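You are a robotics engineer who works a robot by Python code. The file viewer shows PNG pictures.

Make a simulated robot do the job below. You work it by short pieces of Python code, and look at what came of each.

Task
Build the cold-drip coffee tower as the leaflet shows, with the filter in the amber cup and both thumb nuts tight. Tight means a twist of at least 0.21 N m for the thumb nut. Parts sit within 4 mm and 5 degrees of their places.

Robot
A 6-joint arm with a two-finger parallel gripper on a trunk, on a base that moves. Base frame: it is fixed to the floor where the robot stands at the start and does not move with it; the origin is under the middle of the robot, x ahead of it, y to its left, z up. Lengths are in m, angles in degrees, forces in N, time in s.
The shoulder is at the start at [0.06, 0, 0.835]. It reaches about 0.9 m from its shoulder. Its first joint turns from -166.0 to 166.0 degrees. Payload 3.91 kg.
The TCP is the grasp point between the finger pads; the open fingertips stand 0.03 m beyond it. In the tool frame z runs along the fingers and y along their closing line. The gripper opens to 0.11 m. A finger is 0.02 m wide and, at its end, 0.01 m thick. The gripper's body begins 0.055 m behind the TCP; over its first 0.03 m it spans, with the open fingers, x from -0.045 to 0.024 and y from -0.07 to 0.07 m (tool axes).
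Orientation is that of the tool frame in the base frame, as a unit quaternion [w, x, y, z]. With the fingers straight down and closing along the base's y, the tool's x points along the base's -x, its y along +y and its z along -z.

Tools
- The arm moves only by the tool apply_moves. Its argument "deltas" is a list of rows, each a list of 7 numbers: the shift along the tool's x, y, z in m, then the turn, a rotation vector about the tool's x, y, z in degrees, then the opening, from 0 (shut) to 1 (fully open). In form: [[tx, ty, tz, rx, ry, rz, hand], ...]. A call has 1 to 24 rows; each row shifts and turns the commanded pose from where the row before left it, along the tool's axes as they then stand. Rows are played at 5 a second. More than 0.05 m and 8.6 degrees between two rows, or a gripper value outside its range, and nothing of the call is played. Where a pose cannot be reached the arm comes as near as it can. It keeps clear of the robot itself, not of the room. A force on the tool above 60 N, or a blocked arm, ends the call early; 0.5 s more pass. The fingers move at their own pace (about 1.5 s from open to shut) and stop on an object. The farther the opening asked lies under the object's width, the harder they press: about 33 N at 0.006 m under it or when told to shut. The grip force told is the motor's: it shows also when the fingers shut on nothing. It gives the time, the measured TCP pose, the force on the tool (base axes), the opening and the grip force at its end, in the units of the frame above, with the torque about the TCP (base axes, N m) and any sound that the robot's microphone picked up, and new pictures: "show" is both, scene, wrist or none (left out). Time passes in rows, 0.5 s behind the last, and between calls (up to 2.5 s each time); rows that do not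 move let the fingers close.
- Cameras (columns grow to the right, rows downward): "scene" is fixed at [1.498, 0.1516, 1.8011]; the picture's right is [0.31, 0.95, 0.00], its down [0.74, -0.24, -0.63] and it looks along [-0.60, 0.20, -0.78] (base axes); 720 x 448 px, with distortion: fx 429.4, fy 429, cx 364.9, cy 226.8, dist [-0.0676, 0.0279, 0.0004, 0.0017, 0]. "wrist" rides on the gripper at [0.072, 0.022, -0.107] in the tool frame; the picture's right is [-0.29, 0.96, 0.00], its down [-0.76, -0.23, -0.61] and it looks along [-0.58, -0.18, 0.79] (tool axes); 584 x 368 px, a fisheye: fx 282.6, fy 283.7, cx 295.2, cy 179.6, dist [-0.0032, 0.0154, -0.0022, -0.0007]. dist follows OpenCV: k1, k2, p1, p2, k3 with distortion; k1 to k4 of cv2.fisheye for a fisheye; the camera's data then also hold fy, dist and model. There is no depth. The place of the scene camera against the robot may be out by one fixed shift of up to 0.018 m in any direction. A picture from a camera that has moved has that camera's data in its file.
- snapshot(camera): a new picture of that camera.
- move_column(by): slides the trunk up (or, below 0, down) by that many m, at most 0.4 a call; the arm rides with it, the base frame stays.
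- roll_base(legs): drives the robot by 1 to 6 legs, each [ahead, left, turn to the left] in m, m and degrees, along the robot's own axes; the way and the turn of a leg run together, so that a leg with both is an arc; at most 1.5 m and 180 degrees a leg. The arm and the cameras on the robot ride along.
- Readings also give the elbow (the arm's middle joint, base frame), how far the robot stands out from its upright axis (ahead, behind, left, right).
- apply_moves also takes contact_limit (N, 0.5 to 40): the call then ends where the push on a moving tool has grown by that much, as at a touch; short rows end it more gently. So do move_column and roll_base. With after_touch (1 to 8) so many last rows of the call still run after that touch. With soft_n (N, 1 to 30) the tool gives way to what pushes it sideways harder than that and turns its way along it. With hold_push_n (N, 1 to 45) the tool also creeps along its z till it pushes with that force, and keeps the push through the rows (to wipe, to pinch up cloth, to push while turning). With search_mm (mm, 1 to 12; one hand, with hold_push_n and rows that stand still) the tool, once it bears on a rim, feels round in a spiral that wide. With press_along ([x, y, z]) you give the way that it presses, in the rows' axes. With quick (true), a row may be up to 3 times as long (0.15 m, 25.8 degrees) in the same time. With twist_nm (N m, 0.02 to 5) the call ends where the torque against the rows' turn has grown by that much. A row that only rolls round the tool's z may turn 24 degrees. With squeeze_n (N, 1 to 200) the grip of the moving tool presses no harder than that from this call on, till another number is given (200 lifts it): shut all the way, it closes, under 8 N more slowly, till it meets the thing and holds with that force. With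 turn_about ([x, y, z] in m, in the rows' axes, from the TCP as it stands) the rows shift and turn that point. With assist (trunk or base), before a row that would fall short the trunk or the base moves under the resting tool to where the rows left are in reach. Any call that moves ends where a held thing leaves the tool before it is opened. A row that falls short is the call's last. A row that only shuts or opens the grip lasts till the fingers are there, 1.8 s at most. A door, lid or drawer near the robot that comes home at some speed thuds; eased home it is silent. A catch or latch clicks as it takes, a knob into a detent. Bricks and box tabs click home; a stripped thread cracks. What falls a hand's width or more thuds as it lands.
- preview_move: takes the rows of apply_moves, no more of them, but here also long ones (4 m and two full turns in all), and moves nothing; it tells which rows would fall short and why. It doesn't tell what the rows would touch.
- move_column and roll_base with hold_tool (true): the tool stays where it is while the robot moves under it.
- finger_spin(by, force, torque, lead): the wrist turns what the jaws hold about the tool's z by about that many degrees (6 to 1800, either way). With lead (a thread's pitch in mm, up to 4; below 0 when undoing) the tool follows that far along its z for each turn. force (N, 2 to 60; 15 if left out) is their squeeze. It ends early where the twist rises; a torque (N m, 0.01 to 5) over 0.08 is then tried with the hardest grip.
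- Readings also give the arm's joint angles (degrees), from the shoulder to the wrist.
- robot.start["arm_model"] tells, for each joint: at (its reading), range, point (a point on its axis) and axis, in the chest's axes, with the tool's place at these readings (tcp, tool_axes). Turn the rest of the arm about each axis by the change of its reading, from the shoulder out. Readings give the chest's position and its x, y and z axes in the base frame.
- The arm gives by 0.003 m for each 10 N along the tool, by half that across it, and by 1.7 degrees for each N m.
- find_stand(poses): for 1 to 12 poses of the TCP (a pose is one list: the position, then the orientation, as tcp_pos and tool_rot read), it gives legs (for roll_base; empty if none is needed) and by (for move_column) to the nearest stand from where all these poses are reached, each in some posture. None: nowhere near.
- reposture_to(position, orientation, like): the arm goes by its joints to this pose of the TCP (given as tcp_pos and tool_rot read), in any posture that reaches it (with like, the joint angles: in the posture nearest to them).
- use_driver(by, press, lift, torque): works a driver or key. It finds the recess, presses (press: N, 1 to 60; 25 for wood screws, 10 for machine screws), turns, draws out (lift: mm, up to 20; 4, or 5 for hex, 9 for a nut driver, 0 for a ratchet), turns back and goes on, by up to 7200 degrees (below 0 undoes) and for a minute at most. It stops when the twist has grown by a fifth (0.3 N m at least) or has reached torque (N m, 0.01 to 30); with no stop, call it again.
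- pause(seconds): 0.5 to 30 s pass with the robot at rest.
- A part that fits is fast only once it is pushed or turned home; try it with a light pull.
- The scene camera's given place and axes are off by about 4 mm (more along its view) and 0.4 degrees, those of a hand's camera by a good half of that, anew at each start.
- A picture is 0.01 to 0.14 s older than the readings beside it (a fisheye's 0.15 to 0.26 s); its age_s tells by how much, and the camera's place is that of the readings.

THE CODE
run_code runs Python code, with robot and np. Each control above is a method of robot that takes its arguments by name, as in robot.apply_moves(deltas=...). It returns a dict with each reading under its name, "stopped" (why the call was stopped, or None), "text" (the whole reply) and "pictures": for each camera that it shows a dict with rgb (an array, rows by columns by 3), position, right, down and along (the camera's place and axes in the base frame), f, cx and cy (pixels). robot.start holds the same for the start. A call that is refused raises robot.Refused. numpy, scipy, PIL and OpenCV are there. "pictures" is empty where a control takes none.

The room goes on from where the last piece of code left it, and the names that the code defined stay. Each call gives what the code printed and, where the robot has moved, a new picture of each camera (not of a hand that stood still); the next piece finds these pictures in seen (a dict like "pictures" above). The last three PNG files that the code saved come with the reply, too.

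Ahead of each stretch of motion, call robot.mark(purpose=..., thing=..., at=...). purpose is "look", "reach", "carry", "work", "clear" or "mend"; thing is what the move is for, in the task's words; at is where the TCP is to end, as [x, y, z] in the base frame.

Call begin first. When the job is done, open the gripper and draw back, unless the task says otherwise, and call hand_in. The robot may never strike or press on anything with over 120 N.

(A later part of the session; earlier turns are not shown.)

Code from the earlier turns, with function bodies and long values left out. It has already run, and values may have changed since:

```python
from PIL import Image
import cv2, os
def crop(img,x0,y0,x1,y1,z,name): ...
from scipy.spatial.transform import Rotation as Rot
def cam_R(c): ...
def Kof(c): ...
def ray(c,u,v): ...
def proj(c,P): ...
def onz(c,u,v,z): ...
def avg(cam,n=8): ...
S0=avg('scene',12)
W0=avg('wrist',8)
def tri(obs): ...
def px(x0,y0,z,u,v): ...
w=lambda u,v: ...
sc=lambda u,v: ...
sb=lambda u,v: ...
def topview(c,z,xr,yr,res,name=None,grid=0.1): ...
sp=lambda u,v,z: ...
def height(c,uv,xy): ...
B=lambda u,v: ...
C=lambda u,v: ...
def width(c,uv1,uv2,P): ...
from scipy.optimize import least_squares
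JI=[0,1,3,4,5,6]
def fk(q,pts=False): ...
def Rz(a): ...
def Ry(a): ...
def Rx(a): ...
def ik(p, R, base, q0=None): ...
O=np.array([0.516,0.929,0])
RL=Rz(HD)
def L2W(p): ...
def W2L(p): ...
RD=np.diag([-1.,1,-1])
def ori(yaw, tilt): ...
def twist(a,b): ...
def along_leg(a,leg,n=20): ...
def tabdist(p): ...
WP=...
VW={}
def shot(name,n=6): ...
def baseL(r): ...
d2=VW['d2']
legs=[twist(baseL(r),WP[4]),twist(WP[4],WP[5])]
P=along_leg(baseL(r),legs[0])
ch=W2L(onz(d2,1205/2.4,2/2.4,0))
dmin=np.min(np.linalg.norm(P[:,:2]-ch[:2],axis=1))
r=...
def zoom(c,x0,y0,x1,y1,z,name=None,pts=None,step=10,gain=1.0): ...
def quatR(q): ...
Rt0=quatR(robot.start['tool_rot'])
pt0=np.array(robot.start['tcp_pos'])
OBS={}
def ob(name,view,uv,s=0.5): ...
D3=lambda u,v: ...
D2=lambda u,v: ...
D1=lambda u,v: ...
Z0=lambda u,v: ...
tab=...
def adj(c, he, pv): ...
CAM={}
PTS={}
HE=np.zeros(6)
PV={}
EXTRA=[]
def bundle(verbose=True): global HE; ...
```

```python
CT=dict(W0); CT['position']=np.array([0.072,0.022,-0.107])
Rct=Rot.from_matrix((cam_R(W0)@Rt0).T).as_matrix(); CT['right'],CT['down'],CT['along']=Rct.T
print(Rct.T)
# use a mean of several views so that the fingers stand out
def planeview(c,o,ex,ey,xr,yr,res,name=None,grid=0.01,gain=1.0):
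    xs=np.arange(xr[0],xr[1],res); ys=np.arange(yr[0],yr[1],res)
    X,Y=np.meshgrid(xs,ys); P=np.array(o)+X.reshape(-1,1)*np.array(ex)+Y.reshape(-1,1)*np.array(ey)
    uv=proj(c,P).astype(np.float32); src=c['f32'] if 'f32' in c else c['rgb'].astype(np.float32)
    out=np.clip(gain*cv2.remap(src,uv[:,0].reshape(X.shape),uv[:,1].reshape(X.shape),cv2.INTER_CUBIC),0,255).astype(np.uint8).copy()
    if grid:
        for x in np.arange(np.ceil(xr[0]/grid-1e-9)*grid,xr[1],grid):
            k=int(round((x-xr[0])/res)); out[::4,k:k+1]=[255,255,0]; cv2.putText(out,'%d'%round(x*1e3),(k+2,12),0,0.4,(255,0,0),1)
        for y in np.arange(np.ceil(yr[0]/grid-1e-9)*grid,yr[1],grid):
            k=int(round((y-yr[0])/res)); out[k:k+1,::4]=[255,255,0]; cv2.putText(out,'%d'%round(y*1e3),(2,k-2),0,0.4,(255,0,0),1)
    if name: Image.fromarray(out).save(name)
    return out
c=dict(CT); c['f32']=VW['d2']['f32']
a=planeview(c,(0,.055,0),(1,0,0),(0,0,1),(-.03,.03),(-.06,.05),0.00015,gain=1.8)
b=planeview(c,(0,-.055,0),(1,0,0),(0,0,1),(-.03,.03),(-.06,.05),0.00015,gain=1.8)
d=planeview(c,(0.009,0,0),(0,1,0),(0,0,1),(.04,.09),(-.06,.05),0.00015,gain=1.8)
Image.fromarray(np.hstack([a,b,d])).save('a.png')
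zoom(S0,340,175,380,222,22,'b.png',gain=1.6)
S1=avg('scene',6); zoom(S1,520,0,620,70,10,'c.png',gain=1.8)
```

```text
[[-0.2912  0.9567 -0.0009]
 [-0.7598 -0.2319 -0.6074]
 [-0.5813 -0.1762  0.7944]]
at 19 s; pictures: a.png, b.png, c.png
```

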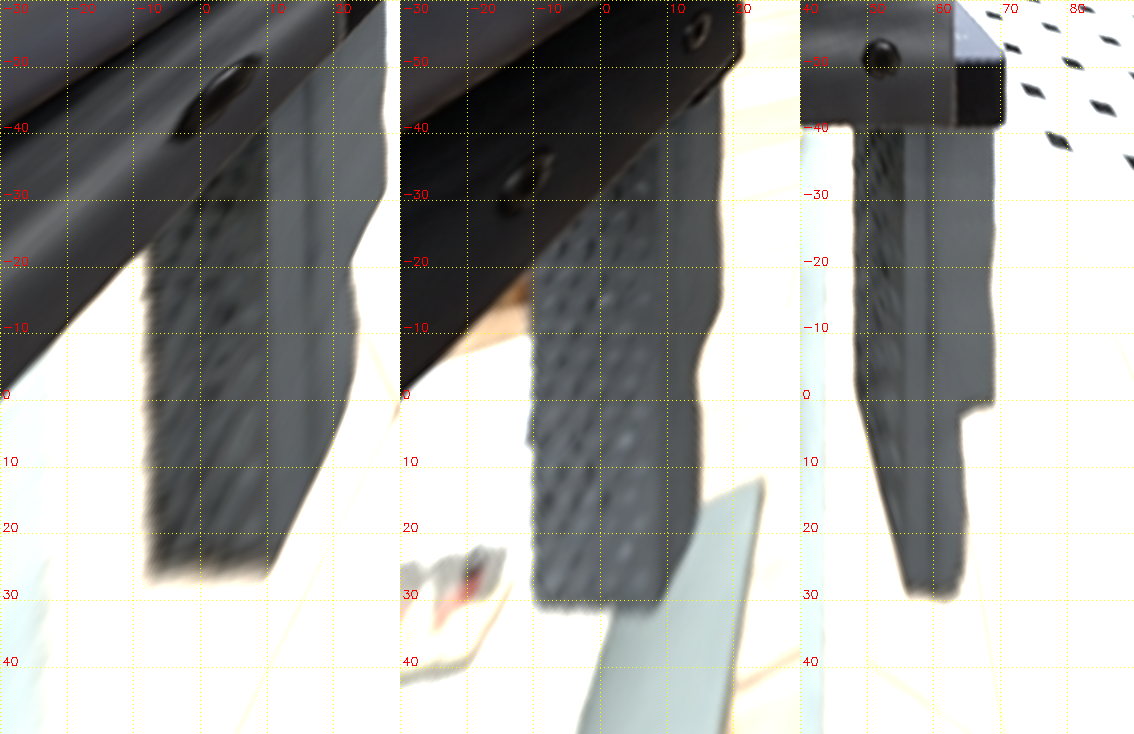

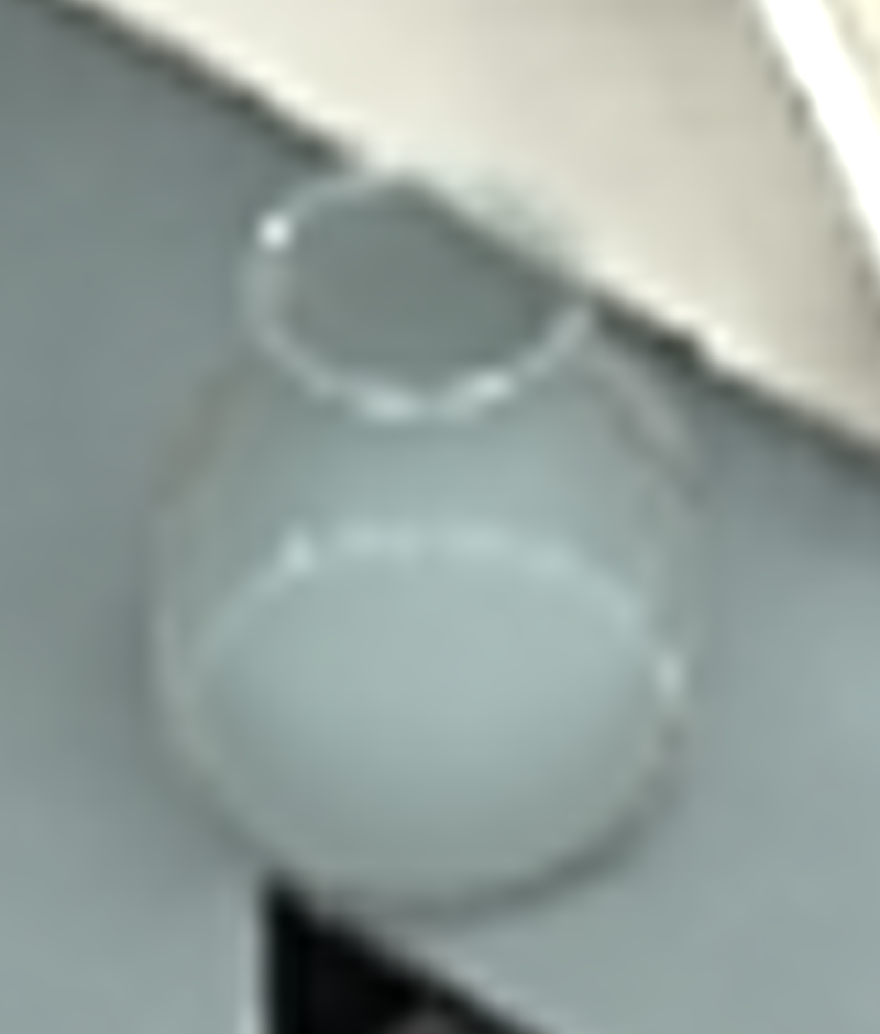

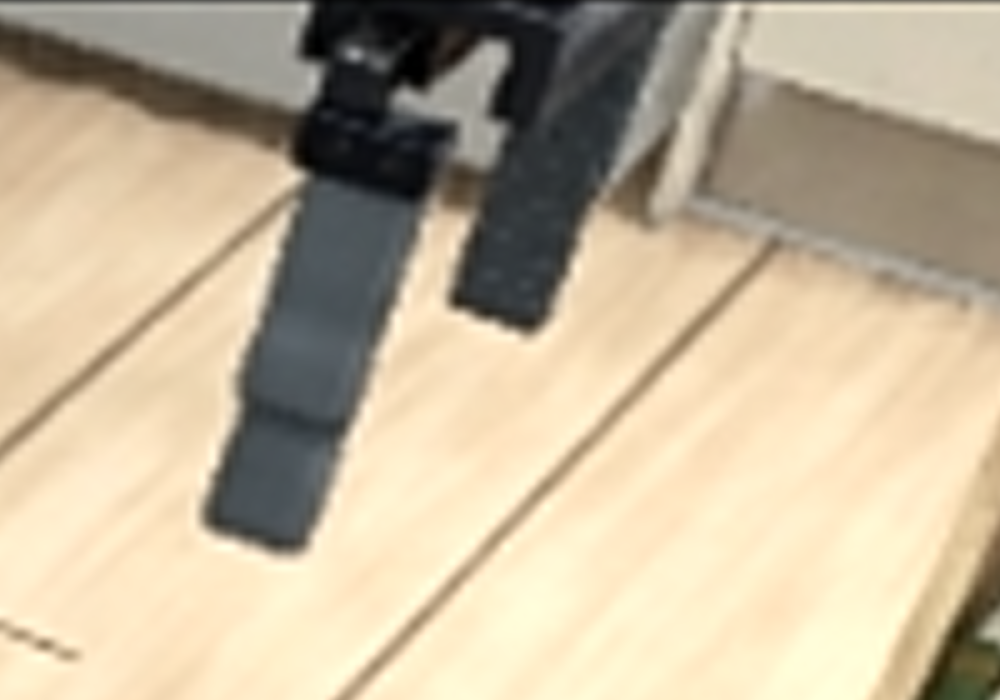

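```python
Rt=quatR(r['tool_rot']); print(Rt.T@(VW['d3']['position']-r['tcp_pos']))
bs=r['robot x, y, heading']
def zdir(R): return R[:,2]
for cz in (1.115,1.0,0.92):
  for th in (35,45):
    base=(bs[0],bs[1],bs[2],cz); print(cz,th)
    for n,(p,y,t) in {'car':((.189,.499,.845),10,th),'carUp':((.1,.45,1.0),10,th),'mid':((-.12,.1,1.02),0,th),'pre':((-.1,.028,.9),0,th),'carT':((0,.028,.87),0,th),'cup':((-.108,.316,.85),10,th),'cupT':((0,.028,.95),0,th),'fil':((.04,.383,.84),10,th),'filT':((0,.028,1.07),0,th),
         'dark':((.04,.182,.768),0,0),'darkT2':((0,0.028,1.1),-90,0),'nutT':((0,-.04,1.08),0,0),'lidT':((0,0.028,1.21),0,0)}.items():
        R=ori(y,t); q,e=ik(L2W(p)-0.021*R[:,2],R,base); print('   ',n,np.round(q[JI]),round(e,3),end='')
    print()
# ring size and cage
def circ(cL,rad,n=60):
    t=np.linspace(0,2*np.pi,n,endpoint=False); return np.array([L2W((cL[0]+rad*np.cos(a),cL[1]+rad*np.sin(a),cL[2])) for a in t])
def lview(c,z,fr,lr,res,name=None,grid=0.01,gain=1.0):
    return planeview(c,O+[0,0,z],RL[:,1],RL[:,0],lr,fr,res,name,grid,gain)
Image.fromarray(np.hstack([lview(CAM[v],0.786,(-.08,.08),(-.03,.09),0.00025) for v in('d1','d2','d3')])).save('a.png')
for n,o in dict(cageF=[(CAM['S'],*C(300,461)),(CAM['d3'],*D3(1460,432))],cageFb=[(CAM['S'],*C(297,705)),(CAM['d3'],*D3(1349,357))],cageB=[(CAM['S'],*C(138,360)),(CAM['d3'],*D3(1465,565))]).items():
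    X,e=tri(o); print(n,W2L(X),e)
Image.fromarray(np.hstack([lview(CAM[v],0.759,(.12,.28),(.42,.6),0.0003) for v in('S','d3')])).save('b.png')
```

```text
[ 0.0707  0.0234 -0.1065]
1.115 35
    car [-28.  79.  39. -20.  30.  31.] 0.0    carUp [-28.  49.  71. -20.  28.  31.] 0.0    mid [ 18.  15. 122.  52.  14. -67.] 0.0    pre [  29.   42.  116.  116.   19. -143.] 0.0    carT [  22.   52.   98.  103.   14. -123.] 0.0    cup [-22.  50. 120.  15. -25.  -4.] 0.0    cupT [ 22.  41.  99.  60.  15. -79.] 0.0    fil [ -24.   59.   89. -110.    7.  120.] 0.0    filT [ 22.  27.  94.  28.  29. -44.] 0.0    dark [-1. 72. 65. -0. 43. -1.] 0.0    darkT2 [16. 39. 62. -0. 79. 72.] 0.0    nutT [ 23.  44.  57.  -0.  79. -25.] 0.0    lidT [ 16.  37.  46.  -0.  97. -18.] 0.0
1.115 45
    car [-29.  77.  48. -49.  16.  60.] 0.0    carUp [-29.  48.  78. -50.  16.  62.] 0.0    mid [  21.   17.  129.  117.   17. -134.] 0.0    pre [ 32.  45. 120. -45. -33.  15.] 0.0    carT [ 24.  54. 103. -44. -26.  22.] 0.0    cup [-24.  55. 124.  12. -44.  -0.] 0.0    cupT [  24.   42.  104.  115.   19. -135.] 0.0    fil [-24.  61.  94.  26. -21. -15.] 0.0    filT [ 24.  26. 101.  59.  21. -76.] 0.0    dark [-1. 72. 65. -0. 43. -1.] 0.0    darkT2 [16. 39. 62. -0. 79. 72.] 0.0    nutT [ 23.  44.  57.  -0.  79. -25.] 0.0    lidT [ 16.  37.  46.  -0.  97. -18.] 0.0
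1.0 35
    car [-28.  68.  41. -15.  39.  26.] 0.0    carUp [-28.  41.  64. -14.  43.  24.] 0.0    mid [ 18.   1. 112.  20.  35. -32.] 0.0    pre [ 29.  22. 114.  54.  21. -78.] 0.0    carT [ 22.  36.  98.  46.  18. -65.] 0.0    cup [ -22.   27.  122. -117.    7.  126.] 0.0    cupT [ 22.  27.  95.  29.  29. -45.] 0.0    fil [-24.  44.  90. -32.  13.  42.] 0.0    filT [ 22.  18.  84.  18.  47. -32.] 0.0    dark [-1. 58. 69. -0. 53. -1.] 0.0    darkT2 [16. 37. 45. -0. 98. 72.] 0.0    nutT [ 23.  41.  41.  -0.  97. -25.] 0.0    lidT [ 16.  39.  23.  -0. 115. -18.] 0.011
1.0 45
    car [-29.  65.  51. -33.  23.  43.] 0.0    carUp [-29.  38.  73. -26.  28.  36.] 0.0    mid [ 21.  -2. 119.  40.  25. -53.] 0.0    pre [  32.   23.  120.   97.   23. -122.] 0.0    carT [  24.   37.  104.  100.   18. -119.] 0.0    cup [-24.  30. 127.  22. -23. -12.] 0.0    cupT [ 24.  26. 101.  61.  20. -78.] 0.0    fil [-24.  45.  97.  59. -11. -49.] 0.0    filT [ 24.  16.  92.  32.  35. -46.] 0.0    dark [-1. 58. 69. -0. 53. -1.] 0.0    darkT2 [16. 37. 45. -0. 98. 72.] 0.0    nutT [ 23.  41.  41.  -0.  97. -25.] 0.0    lidT [ 16.  39.  23.  -0. 115. -18.] 0.011
0.92 35
    car [-28.  62.  38. -13.  47.  23.] 0.0    carUp [-28.  38.  55. -11.  55.  20.] 0.0    mid [ 18.  -4. 102.  15.  50. -26.] 0.0    pre [ 29.  12. 109.  33.  33. -54.] 0.0    carT [ 22.  27.  95.  29.  29. -45.] 0.0    cup [-22.  14. 118. -24.  15.  33.] 0.0    cupT [ 22.  21.  88.  21.  40. -36.] 0.0    fil [-24.  35.  88. -18.  23.  26.] 0.0    filT [ 22.  16.  73.  15.  59. -28.] 0.0    dark [-1. 50. 67. -0. 62. -1.] 0.0    darkT2 [ 16.  40.  26.  -0. 114.  72.] 0.0    nutT [ 23.  45.  22.  -0. 113. -25.] 0.0    lidT [ 16.  36.  18.  -0. 115. -18.] 0.048
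0.92 45
    car [-29.  58.  49. -25.  31.  34.] 0.0    carUp [-29.  34.  65. -19.  39.  28.] 0.0    mid [ 21.  -8. 110.  25.  38. -36.] 0.0    pre [ 32.  11. 115.  60.  27. -83.] 0.0    carT [ 24.  26. 101.  61.  20. -78.] 0.0    cup [ -24.   14.  125. -107.    9.  116.] 0.0    cupT [ 24.  19.  96.  38.  29. -53.] 0.0    fil [-24.  34.  95. -56.  11.  65.] 0.0    filT [ 24.  12.  81.  24.  47. -36.] 0.0    dark [-1. 50. 67. -0. 62. -1.] 0.0    darkT2 [ 16.  40.  26.  -0. 114.  72.] 0.0    nutT [ 23.  45.  22.  -0. 113. -25.] 0.0    lidT [ 16.  36.  18.  -0. 115. -18.] 0.048
cageF [0.0359 0.6319 0.8995] [array([0.6, 0.6]), array([0.2, 0.9])]
cageFb [0.038  0.6327 0.7594] [array([-0.3, -0.3]), array([-0.1, -0.4])]
cageB [0.1076 0.631  0.8996] [array([0.2, 0.3]), array([0.1, 0.4])]
at 19 s; pictures: a.png, b.png
```

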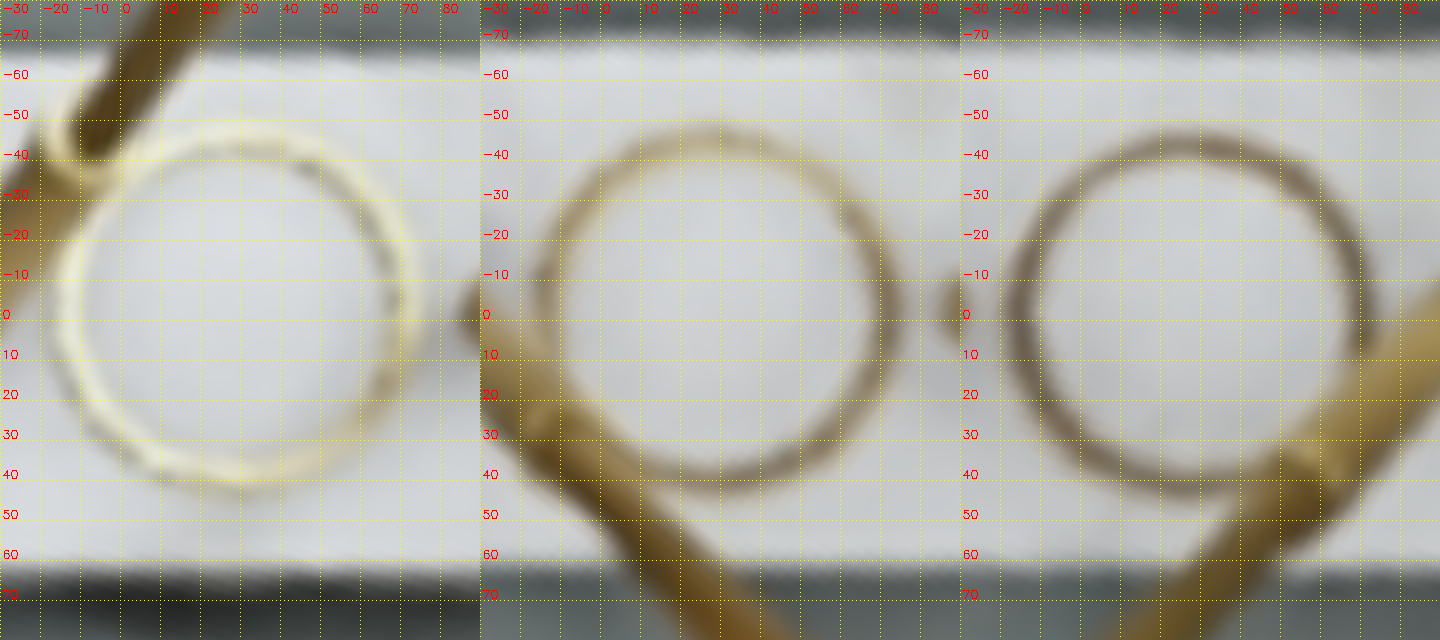

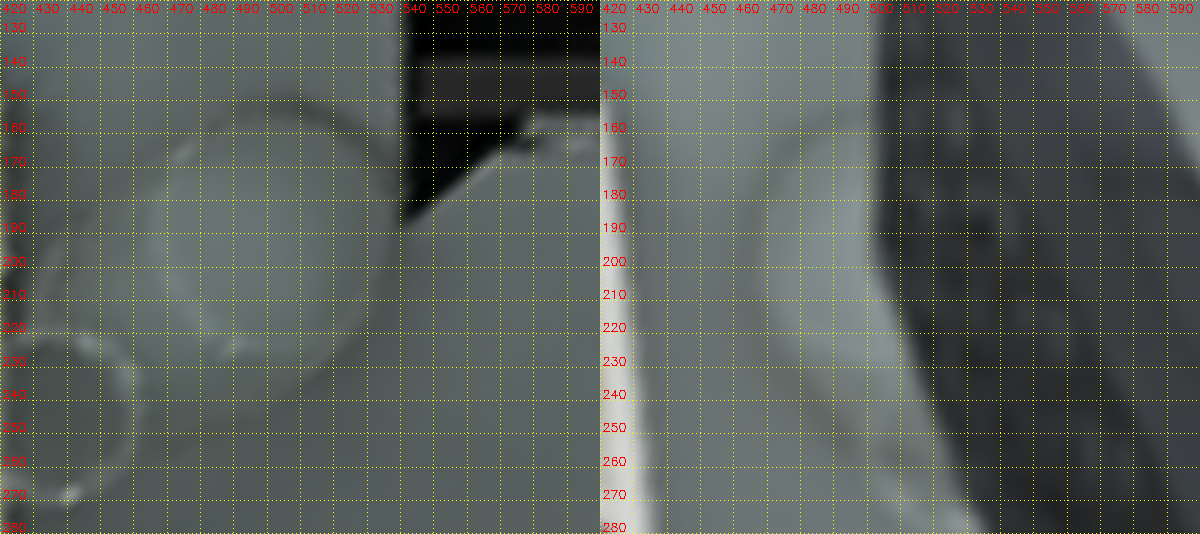

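```python
LOG=[]
PCT=np.array([0.0715,0.0222,-0.107])
def tool_from_cam(c):
    R=Rot.from_matrix(cam_R(c).T@Rct.T).as_matrix(); return c['position']-R@PCT,R
ST={'hand':1.0}
def upd(r):
    ST['r']=r
    c=r.get('pictures',{}).get('wrist')
    if c is None: c=robot.snapshot(camera='wrist')['pictures']['wrist']
    ST['p'],ST['R']=tool_from_cam(c); LOG.append((np.array(r['tcp_pos']),quatR(r['tool_rot']),c['position'].copy(),cam_R(c).T))
def ang(R):
    M=RL.T@R@RD; e=Rot.from_matrix(M).as_euler('ZYX',degrees=True); return np.array([e[0],-e[1],e[2]])
def rep(r=None):
    r=r or ST['r']
    print('t',r['time_s'],'stop',r['stopped'],'| L',W2L(ST['p']),'read',W2L(r['tcp_pos']),'yaw/tilt/roll',np.round(ang(ST['R']),2),'| F(L)',np.round(np.array(r['force'])@RL,1),'T(L)',np.round(np.array(r['ft_torque'])@RL,2),'w',r['gripper_width'],'g',r['grasp_force'],'q',r['joint angles'],'cz',r['chest position'][2])
    std={'stopped','text','time_s','tcp_pos','tool_rot','force','ft_torque','gripper_width','grasp_force','joint angles','elbow','trunk travel left (down, up)','robot x, y, heading','stands out','chest position','chest axes','pictures'}
    ex={k:v for k,v in r.items() if k not in std}
    if ex: print('   ',ex)
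from scipy.spatial.transform import Slerp
def plan(wps,step=0.04,dstep=7.0,blend=0.04,p0=None,R0=None,h0=None,ease=True):
    # wps: (posL,R,hand or None); smooth path with rounded corners and eased ends
    P=[W2L(ST['p']) if p0 is None else np.array(p0)]; Rs=[ST['R'] if R0 is None else R0]; Hs=[ST['hand'] if h0 is None else h0]
    for w in wps:
        P.append(np.array(w[0],float)); Rs.append(Rs[-1] if w[1] is None else w[1]); Hs.append(Hs[-1] if len(w)<3 or w[2] is None else w[2])
    P=np.array(P); n=len(P)-1; sl=Slerp(np.arange(n+1),Rot.from_matrix(Rs)); t=np.linspace(0,n,400*n+1)
    X=np.stack([np.interp(t,np.arange(n+1),P[:,k]) for k in range(3)],1); Ls=np.linalg.norm(np.diff(P,axis=0),axis=1)
    for i in range(1,n):
        b=min(blend,0.45*Ls[i-1],0.45*Ls[i])
        if b<1e-4: continue
        ta,tb=i-b/Ls[i-1],i+b/Ls[i]; m=(t>=ta)&(t<=tb); A=P[i]+(P[i-1]-P[i])*b/Ls[i-1]; Bq=P[i]+(P[i+1]-P[i])*b/Ls[i]
        s=np.interp(t[m],[ta,i,tb],[0,.5,1])[:,None]; X[m]=(1-s)**2*A+2*s*(1-s)*P[i]+s**2*Bq
    RR=sl(t); da=np.degrees((RR[:-1].inv()*RR[1:]).magnitude()); dx=np.linalg.norm(np.diff(X,axis=0),axis=1)
    cost=np.r_[0,np.cumsum(np.maximum(dx/step,da/dstep)+1e-9)]; tot=cost[-1]
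    if ease and tot>1.5:
        N=int(np.ceil(tot+1.4)); wgt=np.ones(N); wgt[0]=wgt[-1]=0.45
        if N>4: wgt[1]=wgt[-2]=0.85
    else: N=max(1,int(np.ceil(tot))); wgt=np.ones(N)
    tt=np.interp(np.cumsum(wgt)/wgt.sum()*tot,cost,t)
    out=[]
    for x in tt: out.append((np.array([np.interp(x,t,X[:,k]) for k in range(3)]),sl(min(x,n)).as_matrix(),float(np.interp(x,np.arange(n+1),Hs))))
    return (P[0],Rs[0]),out
def rows_of(pl):
    (p,R),seq=pl; rows=[]
    for p2,R2,h in seq:
        rows.append([*(R.T@(RL@(p2-p))).tolist(),*Rot.from_matrix(R.T@R2).as_rotvec(degrees=True).tolist(),h]); p,R=p2,R2
    return rows
def check(pl,cz=None):
    r=ST['r']; b=r['robot x, y, heading']; base=(b[0],b[1],b[2],cz or r['chest position'][2]); q=np.array(r['joint angles']); mx=0; Q=[]
    for p,R,h in pl[1]:
        q2,e=ik(L2W(p),R,base,q); Q.append(np.r_[q2[JI],e*1e3]); q=q2
    Q=np.array(Q); print('rows',len(Q),'max step',np.round(np.abs(np.diff(Q,axis=0)).max(0)) if len(Q)>1 else '','min',np.round(Q.min(0)),'max',np.round(Q.max(0))); return Q
def run(pl,extra=None,**kw):
    rows=rows_of(pl)+(extra or [])
    for i in range(0,len(rows),24):
        r=robot.apply_moves(deltas=rows[i:i+24],show='wrist',**kw); ST['hand']=rows[i:i+24][-1][6]; upd(r)
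        if r['stopped']: break
    rep(); return r
def mark(purpose,thing,pL): robot.mark(purpose=purpose,thing=thing,at=[round(float(x),4) for x in L2W(pL)])
def zL(R): return RL.T@R[:,2]
def shot(name,n=6,scene=False):
    p=avg('wrist',n); p['sig']=(0.0003,0.0005); VW[name]=p; CAM[name]=adj(p,HE,np.zeros(6))
    if scene:
        s_=avg('scene',n); CAM['S'+name]=adj(s_,np.zeros(6),PV['S'])
    return CAM[name]
upd(r); rep()
Rc=ori(10,35); Gc=np.array([0.189,0.499,0.842]); pre=Gc-0.105*zL(Rc)
mark('reach','carafe',pre)
r=robot.move_column(by=-0.16); upd(r); rep(); shot('d4')
pl=plan([(pre,Rc,0.7)]); check(pl)
print(robot.preview_move(deltas=rows_of(pl))['text'])
run(pl); shot('c1',scene=True)
zoom(CAM['c1'],150,0,450,200,5,'a.png'); zoom(CAM['Sc1'],330,90,530,260,6,'b.png',gain=1.5); zoom(CAM['d4'],100,0,500,200,3.8,'c.png')
```

```text
t 19.3 stop None | L [-0.1807  0.3063  1.3905] read [-0.1816  0.3053  1.3909] yaw/tilt/roll [-1.34  0.12 -0.04] | F(L) [-0.1 -0.5 -0.4] T(L) [ 0.02 -0.02 -0.01] w 0.1099 g 0.0 q [-21.3, 8.4, 0.0, 56.3, 0.0, 115.1, 21.4] cz 1.1154
    {'cut short': 'leg 1'}
t 21.7 stop None | L [-0.1812  0.3063  1.2311] read [-0.1804  0.3069  1.2305] yaw/tilt/roll [-1.26  0.09 -0.09] | F(L) [-0.   0.5  0.4] T(L) [0.01 0.01 0.02] w 0.1099 g 0.0 q [-21.4, 8.5, 0.0, 56.3, 0.0, 115.1, 21.4] cz 0.9553
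rows 14 max step [1. 5. 3. 2. 7. 1. 0.] min [-30.  10.  51. -15.  44.  21.   0.] max [-22.  52.  64.  -1. 112.  26.   0.]
every row is in reach
t 25.6 stop None | L [0.1289 0.4876 0.9288] read [0.1298 0.4875 0.9309] yaw/tilt/roll [ 9.83 35.19 -0.04] | F(L) [-0.   0.1  0.1] T(L) [-0.02 -0.01  0.03] w 0.0771 g 0.2 q [-29.7, 51.1, 0.0, 52.7, -15.3, 43.4, 26.6] cz 0.955
    {"joints allow a turn about the tool's z of": [140.0, -200.0]}
at 26 s; pictures: scene, wrist, a.png, b.png, c.png
```

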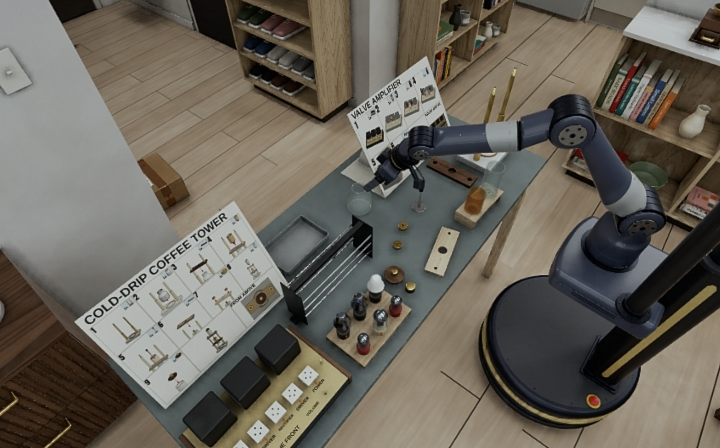

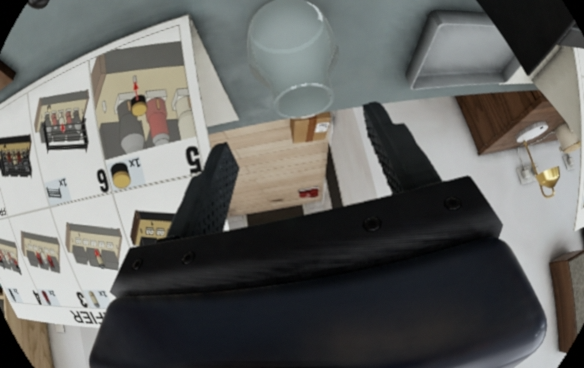

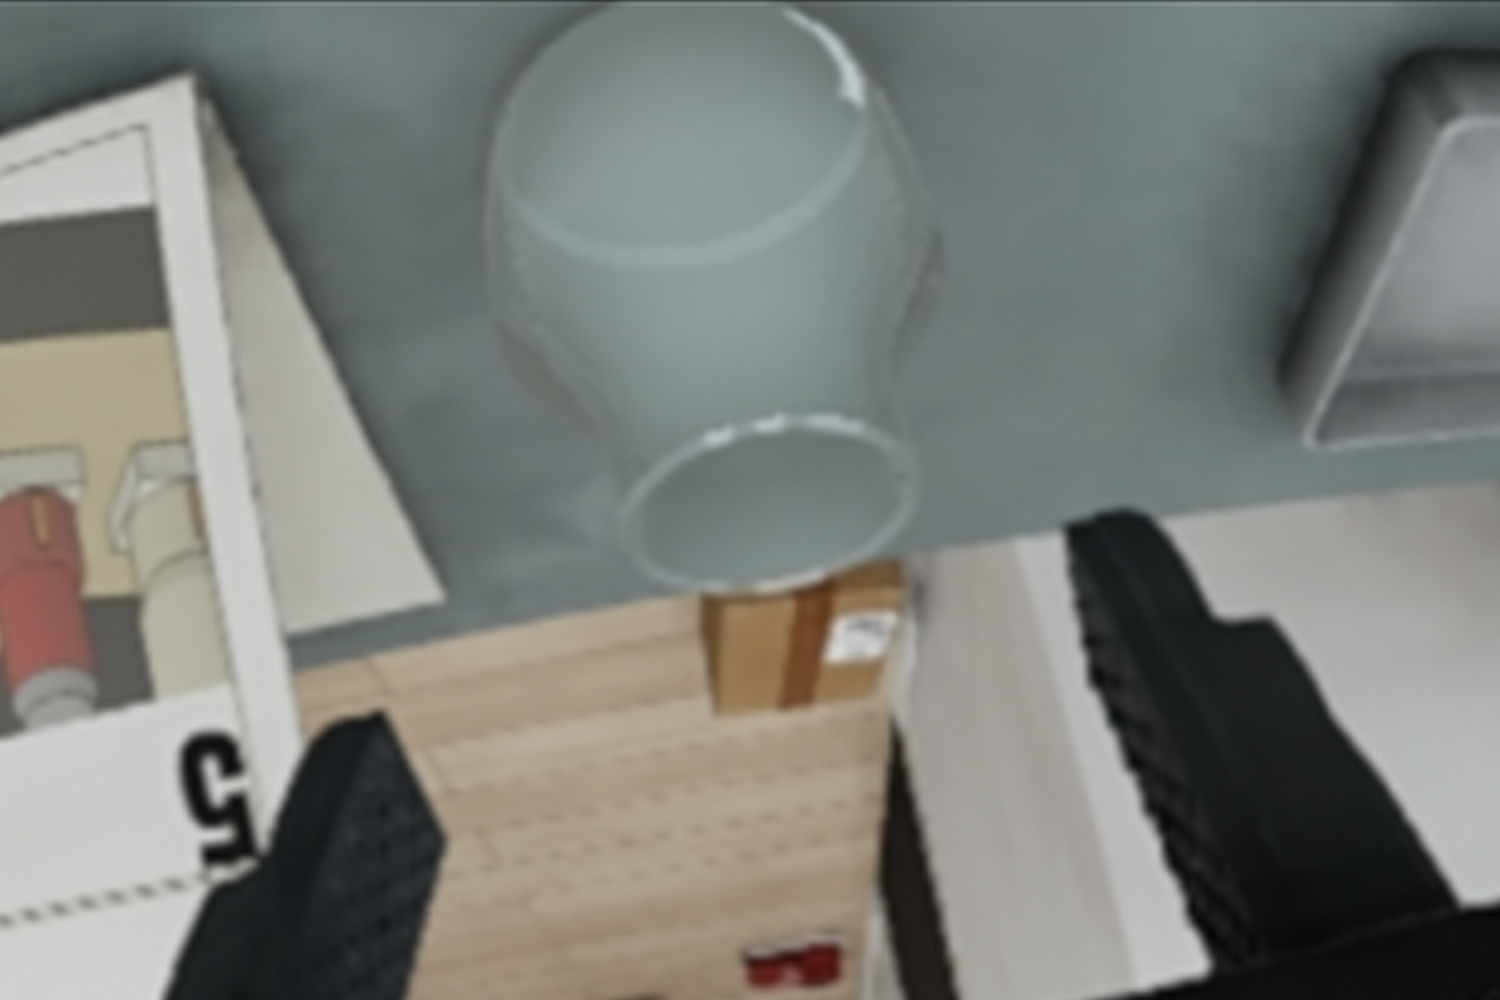

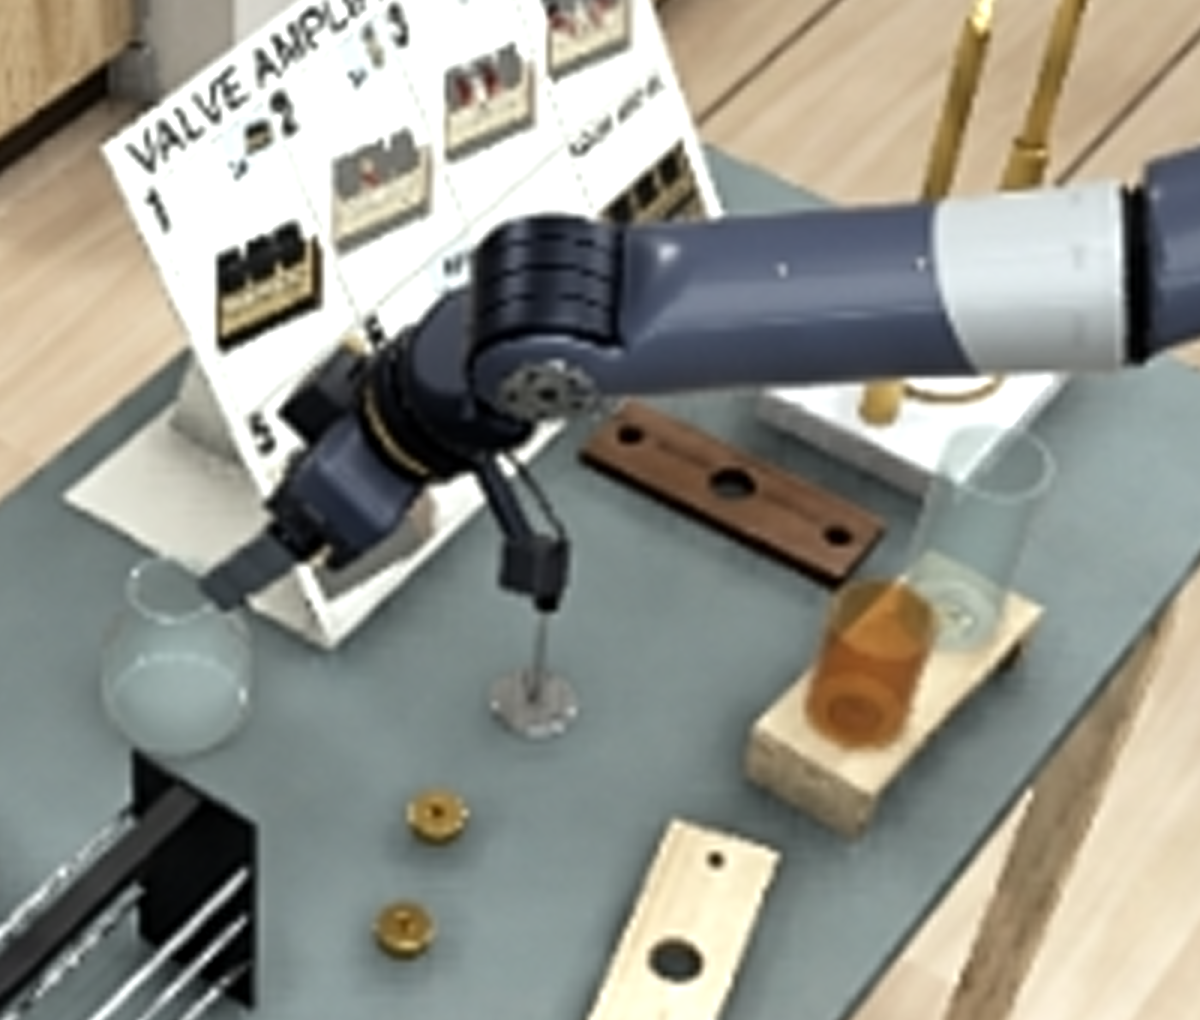

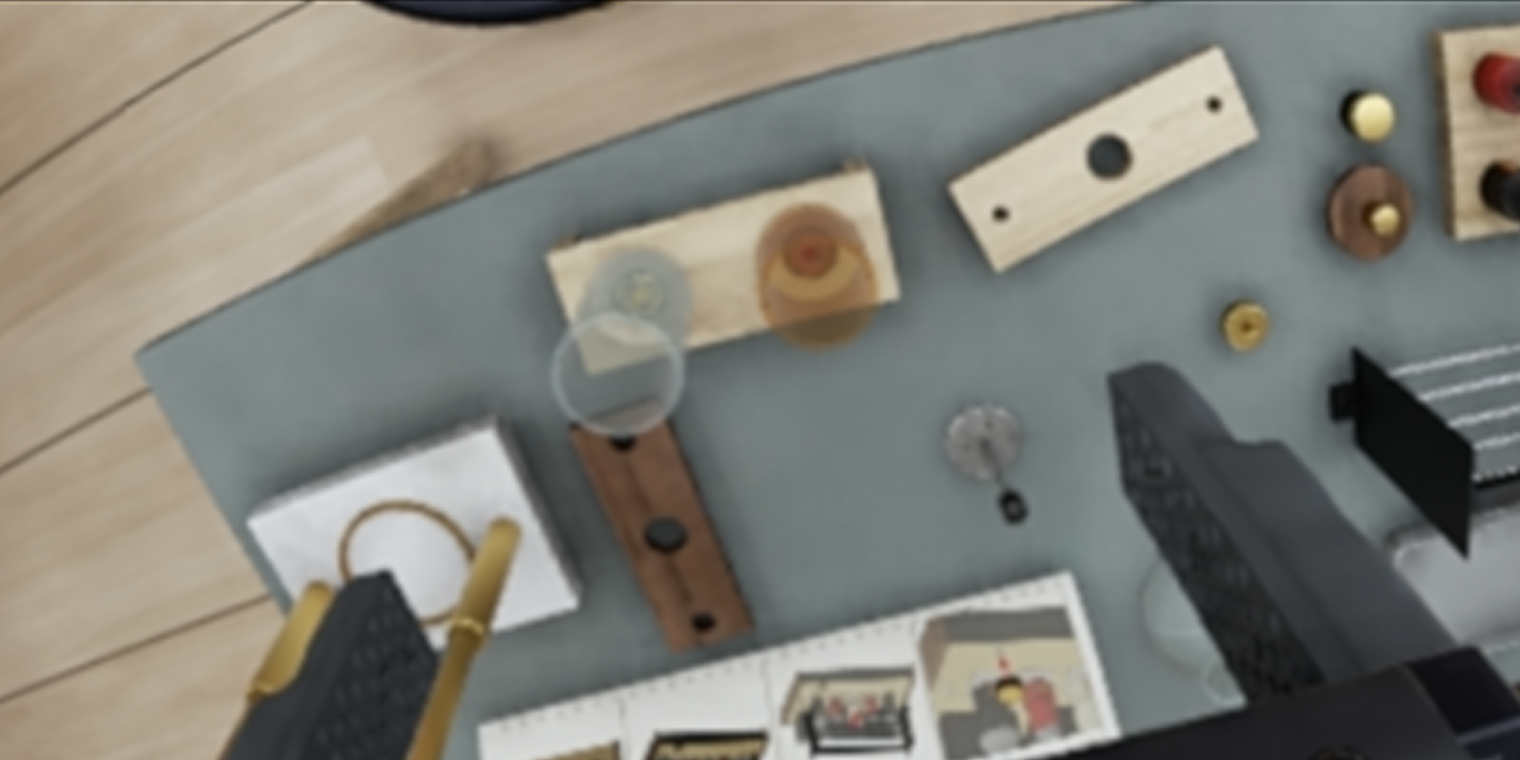

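```python
p,R=ST['p'],ST['R']
print('cam dir in tool',R.T@(CAM['S']['position']-p))
a=planeview(CAM['Sc1'],p+R[:,1]*0.0,R[:,0],R[:,2],(-.12,.14),(-.27,.05),0.0004,grid=0.02,gain=1.6)
b=planeview(CAM['Sc1'],p+R[:,1]*0.022,R[:,0],R[:,2],(-.12,.14),(-.27,.05),0.0004,grid=0.02,gain=1.6)
Image.fromarray(np.hstack([a,b])).save('a.png')
def fitcirc(obs,x0,fixz=None,fixr=None):
    # obs: list of (cam,[(u,v)..]); x0=(f,l,z,r)
    def f(x):
        z=x[2] if fixz is None else fixz; rad=x[3] if fixr is None else fixr; res=[]
        P=circ((x[0],x[1],z),rad,360)
        for c,uvs in obs:
            q=proj(c,P); d=np.roll(q,-1,0)-q; nrm=np.stack([d[:,1],-d[:,0]],1); nrm/=np.linalg.norm(nrm,axis=1)[:,None]
            for uv in uvs:
                k=np.argmin(np.linalg.norm(q+d/2-uv,axis=1)); res.append((np.array(uv)-q[k])@nrm[k])
        return np.r_[res,(x[2]-z)*1e3,(x[3]-rad)*1e3]
    s=least_squares(f,x0,x_scale=1e-3,diff_step=None); return s.x,np.round(np.sqrt(np.mean(s.fun**2)),2)
C1=lambda u,v:px(150,0,5,u,v); SC=lambda u,v:px(340,175,22,u,v)
rim=[C1(*p) for p in [(626,522),(650,475),(716,437),(770,422),(840,421),(895,447),(911,485),(880,540),(820,572),(760,585),(700,586),(645,563)]]
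rimS=[SC(*p) for p in [(275,232),(258,300),(310,378),(390,405),(490,390),(570,330),(350,185)]]
print('rim',fitcirc([(CAM['c1'],rim),(CAM['S'],rimS)],[.189,.499,.848,.021]))
x,_=fitcirc([(CAM['c1'],rim),(CAM['S'],rimS)],[.189,.499,.848,.021])
prof=[(0,.037),(.046,.039),(.07,.0235),(x[2]-.759,.0235)]
zoom(CAM['c1'],230,0,360,130,9,'b.png',pts=[(circ((x[0],x[1],.759+h),rr),(255,0,0)) for h,rr in prof],gain=1.3)
planeview(CAM['c1'],L2W((x[0],x[1],0)),RL@Rz(17)[:,1],(0,0,-1),(-.05,.05),(-.87,-.74),0.00015,'c.png',gain=1.4)
```

```text
cam dir in tool [-0.1802  0.7893 -0.9327]
rim (array([0.1878, 0.5037, 0.8551, 0.0222]), np.float64(0.53))
at 26 s; pictures: a.png, b.png, c.png
```

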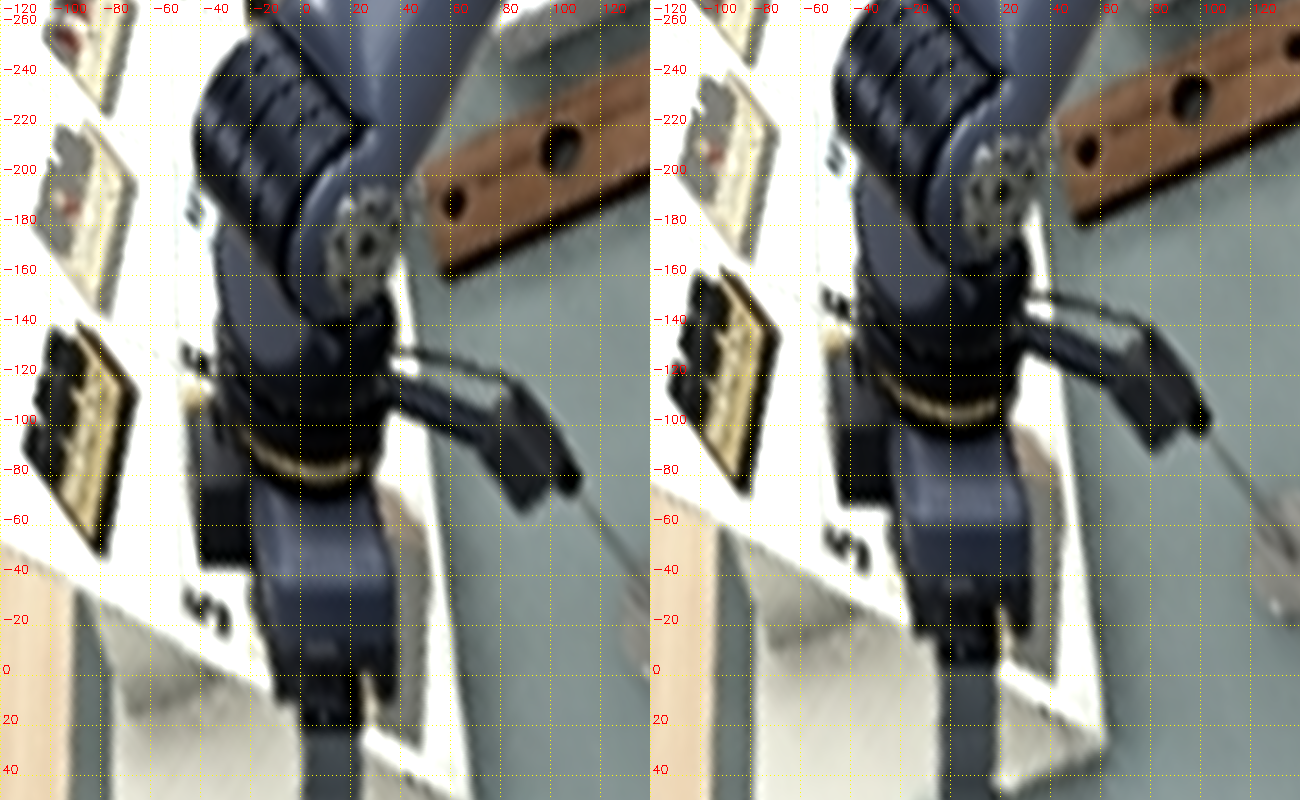

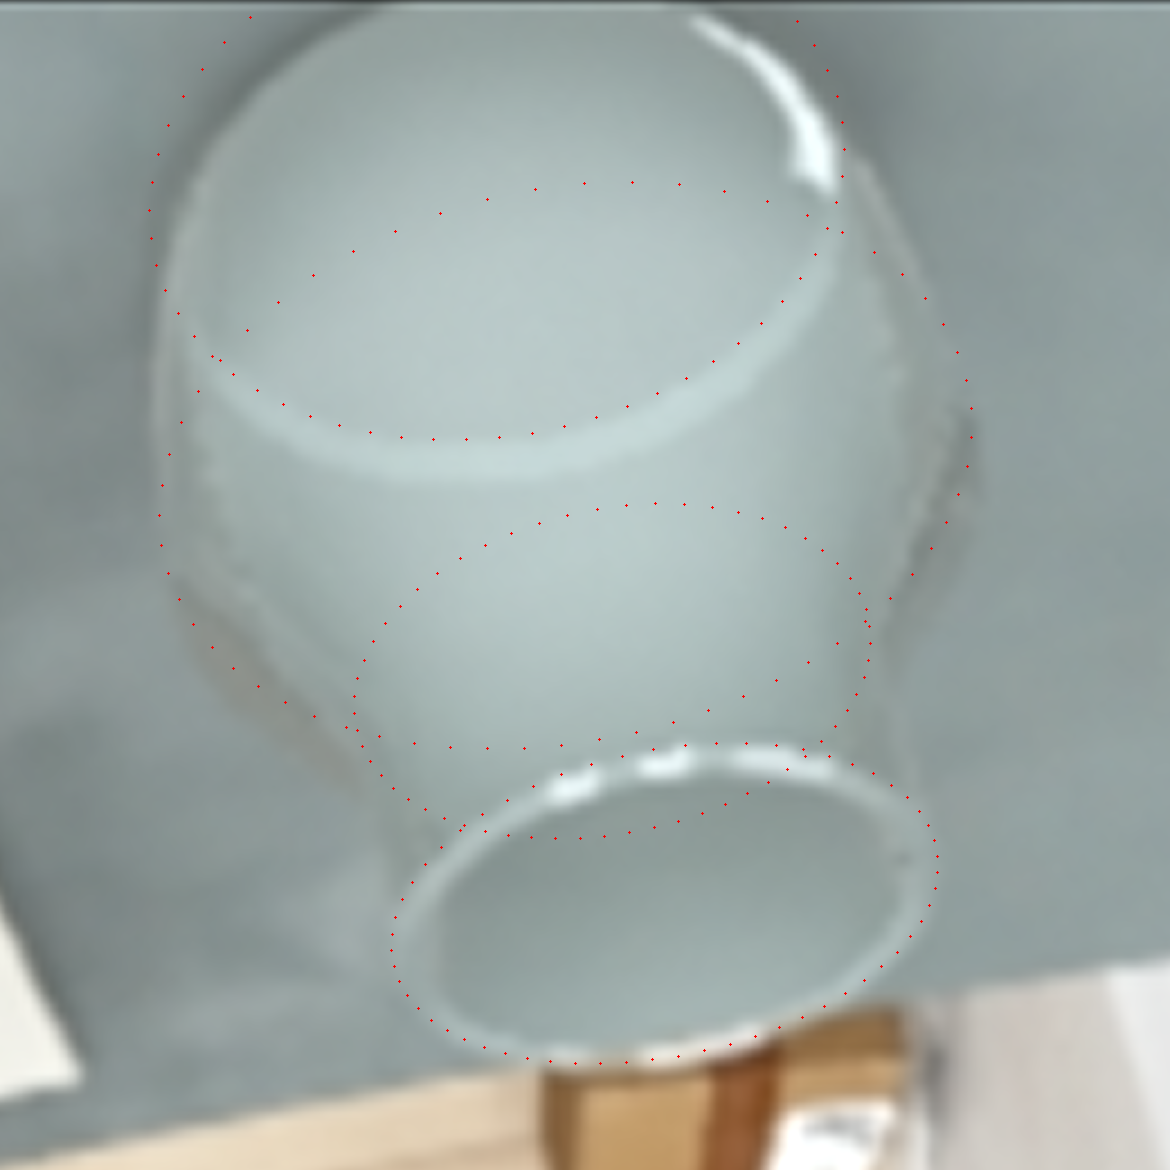

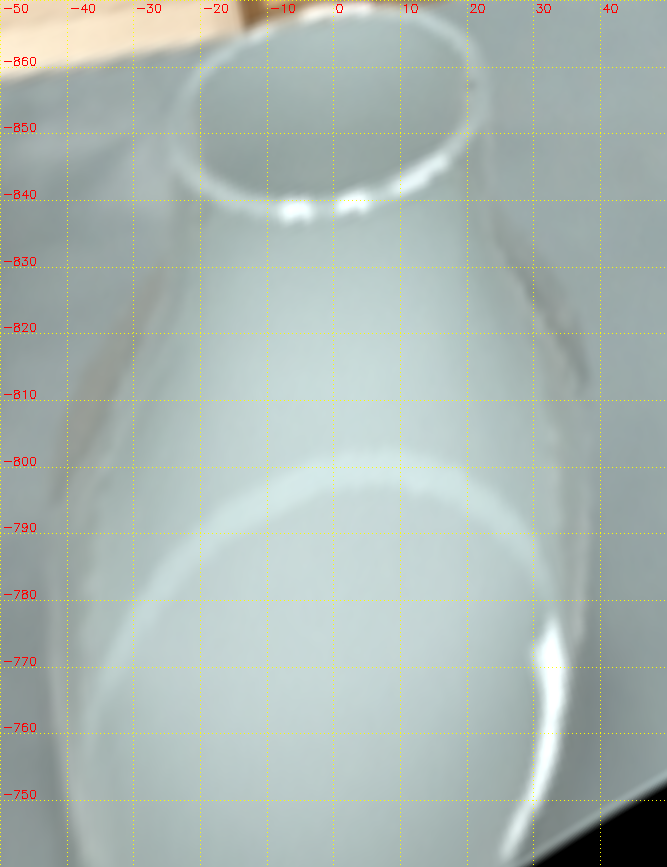

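```python
D4=lambda u,v:px(100,0,3.8,u,v)
for n,uv in dict(pFR=(247,517),pFL=(497,425),pBL=(580,606),dM=(665,534),dF=(703,622),lR=(1000,214),lM=(1109,157),lL=(1214,104),n2=(1246,327),lidk=(1383,217),fbase=(983,442),fknob=(1013,506),leafL=(1072,571),leafR=(479,724),shA=(468,622)).items(): ob(n,'d4',D4(*uv))
ob('grim','d4',D4(618,373),.8); ob('crim','d4',D4(818,290),1)
ob('leafL','c1',C1(192,72),1); ob('stand','c1',C1(445,600),.8)
del OBS['carrim']
CT['position']=PCT.copy()
# finger tip corners: (x sign, y, pixel)
FC=[(+1,.055,D3(1160,492)),(-1,.055,D3(1176,632)),(+1,-.055,D3(212,750)),(-1,-.055,D3(277,868)),
    (+1,.03855,C1(1065,524)),(+1,-.03855,C1(382,710)),(-1,-.03855,C1(445,840))]
def fing(Pd,he):
    c=adj(CT,he,np.zeros(6)); P=np.array([[s*.0093,y,.0295] for s,y,uv in FC])
    return ((proj(c,P)-np.array([uv for s,y,uv in FC]))/1.0).ravel()
print(fing(None,np.zeros(6)).reshape(-1,2)); print(fing(None,HE).reshape(-1,2))
for l in LOG: print(l[1].T@(l[2]-l[0]), np.degrees(Rot.from_matrix(l[1].T@l[3]@Rct.T).as_rotvec()))
bundle()
print('rim',fitcirc([(CAM['c1'],rim),(CAM['S'],rimS)],[.189,.499,.848,.021]))
print('rim',fitcirc([(CAM['c1'],rim)],[.189,.499,.848,.021]))
print(fing(None,HE).reshape(-1,2))
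```

```text
[[-2.411  -0.876 ]
 [-1.414   1.3598]
 [-2.2469 -0.3832]
 [-1.6411  0.5972]
 [-3.004  -0.3864]
 [-1.7078 -0.2164]
 [-1.462  -0.4065]]
[[-3.8722 -0.5927]
 [-2.8782  1.5936]
 [-3.2631 -0.6623]
 [-2.7165  0.2505]
 [-4.4851 -0.1692]
 [-2.8431 -0.4033]
 [-2.6451 -0.6655]]
[ 0.0707  0.0234 -0.1065] [ 0.1185  0.0256 -0.1067]
[ 0.0722  0.0216 -0.1077] [ 0.0565  0.0216 -0.0393]
[ 0.0733  0.0228 -0.1058] [0.1648 0.0782 0.0207]
HE mm [ 1.3444  0.1423 -1.7803] deg [-0.2073 -0.044  -0.0999] sd [1.137  1.6324 1.3932] [0.1037 0.0935 0.099 ]
0 [-0.1  0.  -0.2] [-0.02  0.03  0.02] rms 0.24 []
S [ 7.7 -5.1 -5.7] [-0.4  -0.22  0.26] rms 0.34 [('shA', [-0.1, 1.5])]
c1 [ 0. -0. -0.] [ 0. -0.  0.] rms 0.23 []
d1 [0.2 0.1 0.2] [-0.01 -0.04 -0.01] rms 0.33 [('grim', [0.3, 1.1])]
d2 [ 0.  -0.1 -0.1] [-0.03  0.01 -0.01] rms 0.29 []
d3 [ 0.2 -0.4 -0.2] [-0.03 -0.03  0.04] rms 0.26 []
d4 [-0.1  0.1  0.1] [ 0.01  0.01 -0.01] rms 0.34 [('shA', [-0.1, 1.5])]
pFR [-0.0676 -0.0594  0.7844] [1.2 1.4 2.5]
pFL [-0.0659  0.12    0.7839] [1.1 1.2 2.6]
pBL [0.0627 0.1192 0.7854] [1.1 1.1 2.5]
pBR [ 0.0628 -0.0621  0.7839] [1.2 1.4 2.7]
ring [-0.0021  0.0295  0.7873] [1.2 1.3 2.6]
tipA [-0.0018  0.0975  1.0696] [0.9 1.1 2. ]
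tipB [-0.0029 -0.0382  1.0713] [1.  1.2 2.2]
topA [-0.0024  0.0979  1.0479] [1.  1.1 2.1]
topB [-0.0028 -0.0387  1.049 ] [1.  1.2 2.2]
shA [-0.0034  0.0981  0.8915] [1.1 1.1 2.4]
shB [-0.0033 -0.0398  0.8916] [1.1 1.3 2.5]
dN [-0.0271  0.1817  0.7703] [1.1 1.2 2.7]
dM [0.0408 0.1834 0.7704] [1.2 1.1 2.7]
dF [0.1084 0.1846 0.7713] [1.4 1.1 2.9]
lR [-0.0933  0.4224  0.7703] [1.  1.  2.6]
lM [-0.1109  0.4885  0.7705] [1.  1.1 2.6]
lL [-0.1279  0.5542  0.7699] [1.1 1.3 3.1]
fbase [0.0412 0.384  0.7631] [1.  1.  2.5]
fknob [0.0419 0.3845 0.8441] [0.9 1.  2.3]
n1 [0.0331 0.4857 0.7744] [1.1 1.1 2.5]
n2 [0.0054 0.5539 0.7722] [1.2 1.3 3.1]
lidk [-0.0499  0.6439  0.7884] [1.2 1.5 3.1]
leafL [0.1487 0.4218 0.7639] [1.  0.9 2.3]
leafR [0.1446 0.0022 0.7653] [1.7 1.3 2.9]
tabFR [-0.1883 -0.092   0.7523] [2.2 2.4 4.6]
grim [-0.1126  0.2283  0.911 ] [1.3 1.3 3. ]
crim [-0.1078  0.3176  0.8687] [1.4 1.4 3.3]
stand [0.3392 0.4213 0.7642] [1.1 1.  2.1]
leaftop [0.2971 0.4219 1.024 ] [2.  2.4 2.6]
rim (array([0.1889, 0.5041, 0.8549, 0.0225]), np.float64(0.31))
rim (array([ 8.7676,  1.1408, -4.7892,  1.0709]), np.float64(0.16))
[[-5.4444 -1.2039]
 [-4.3434  0.7454]
 [-3.1117 -1.4099]
 [-2.6477 -0.7069]
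 [-5.8479 -0.7829]
 [-2.9226 -1.1273]
 [-2.7904 -1.6154]]
at 26 s; pictures: none, as the robot has not moved
```

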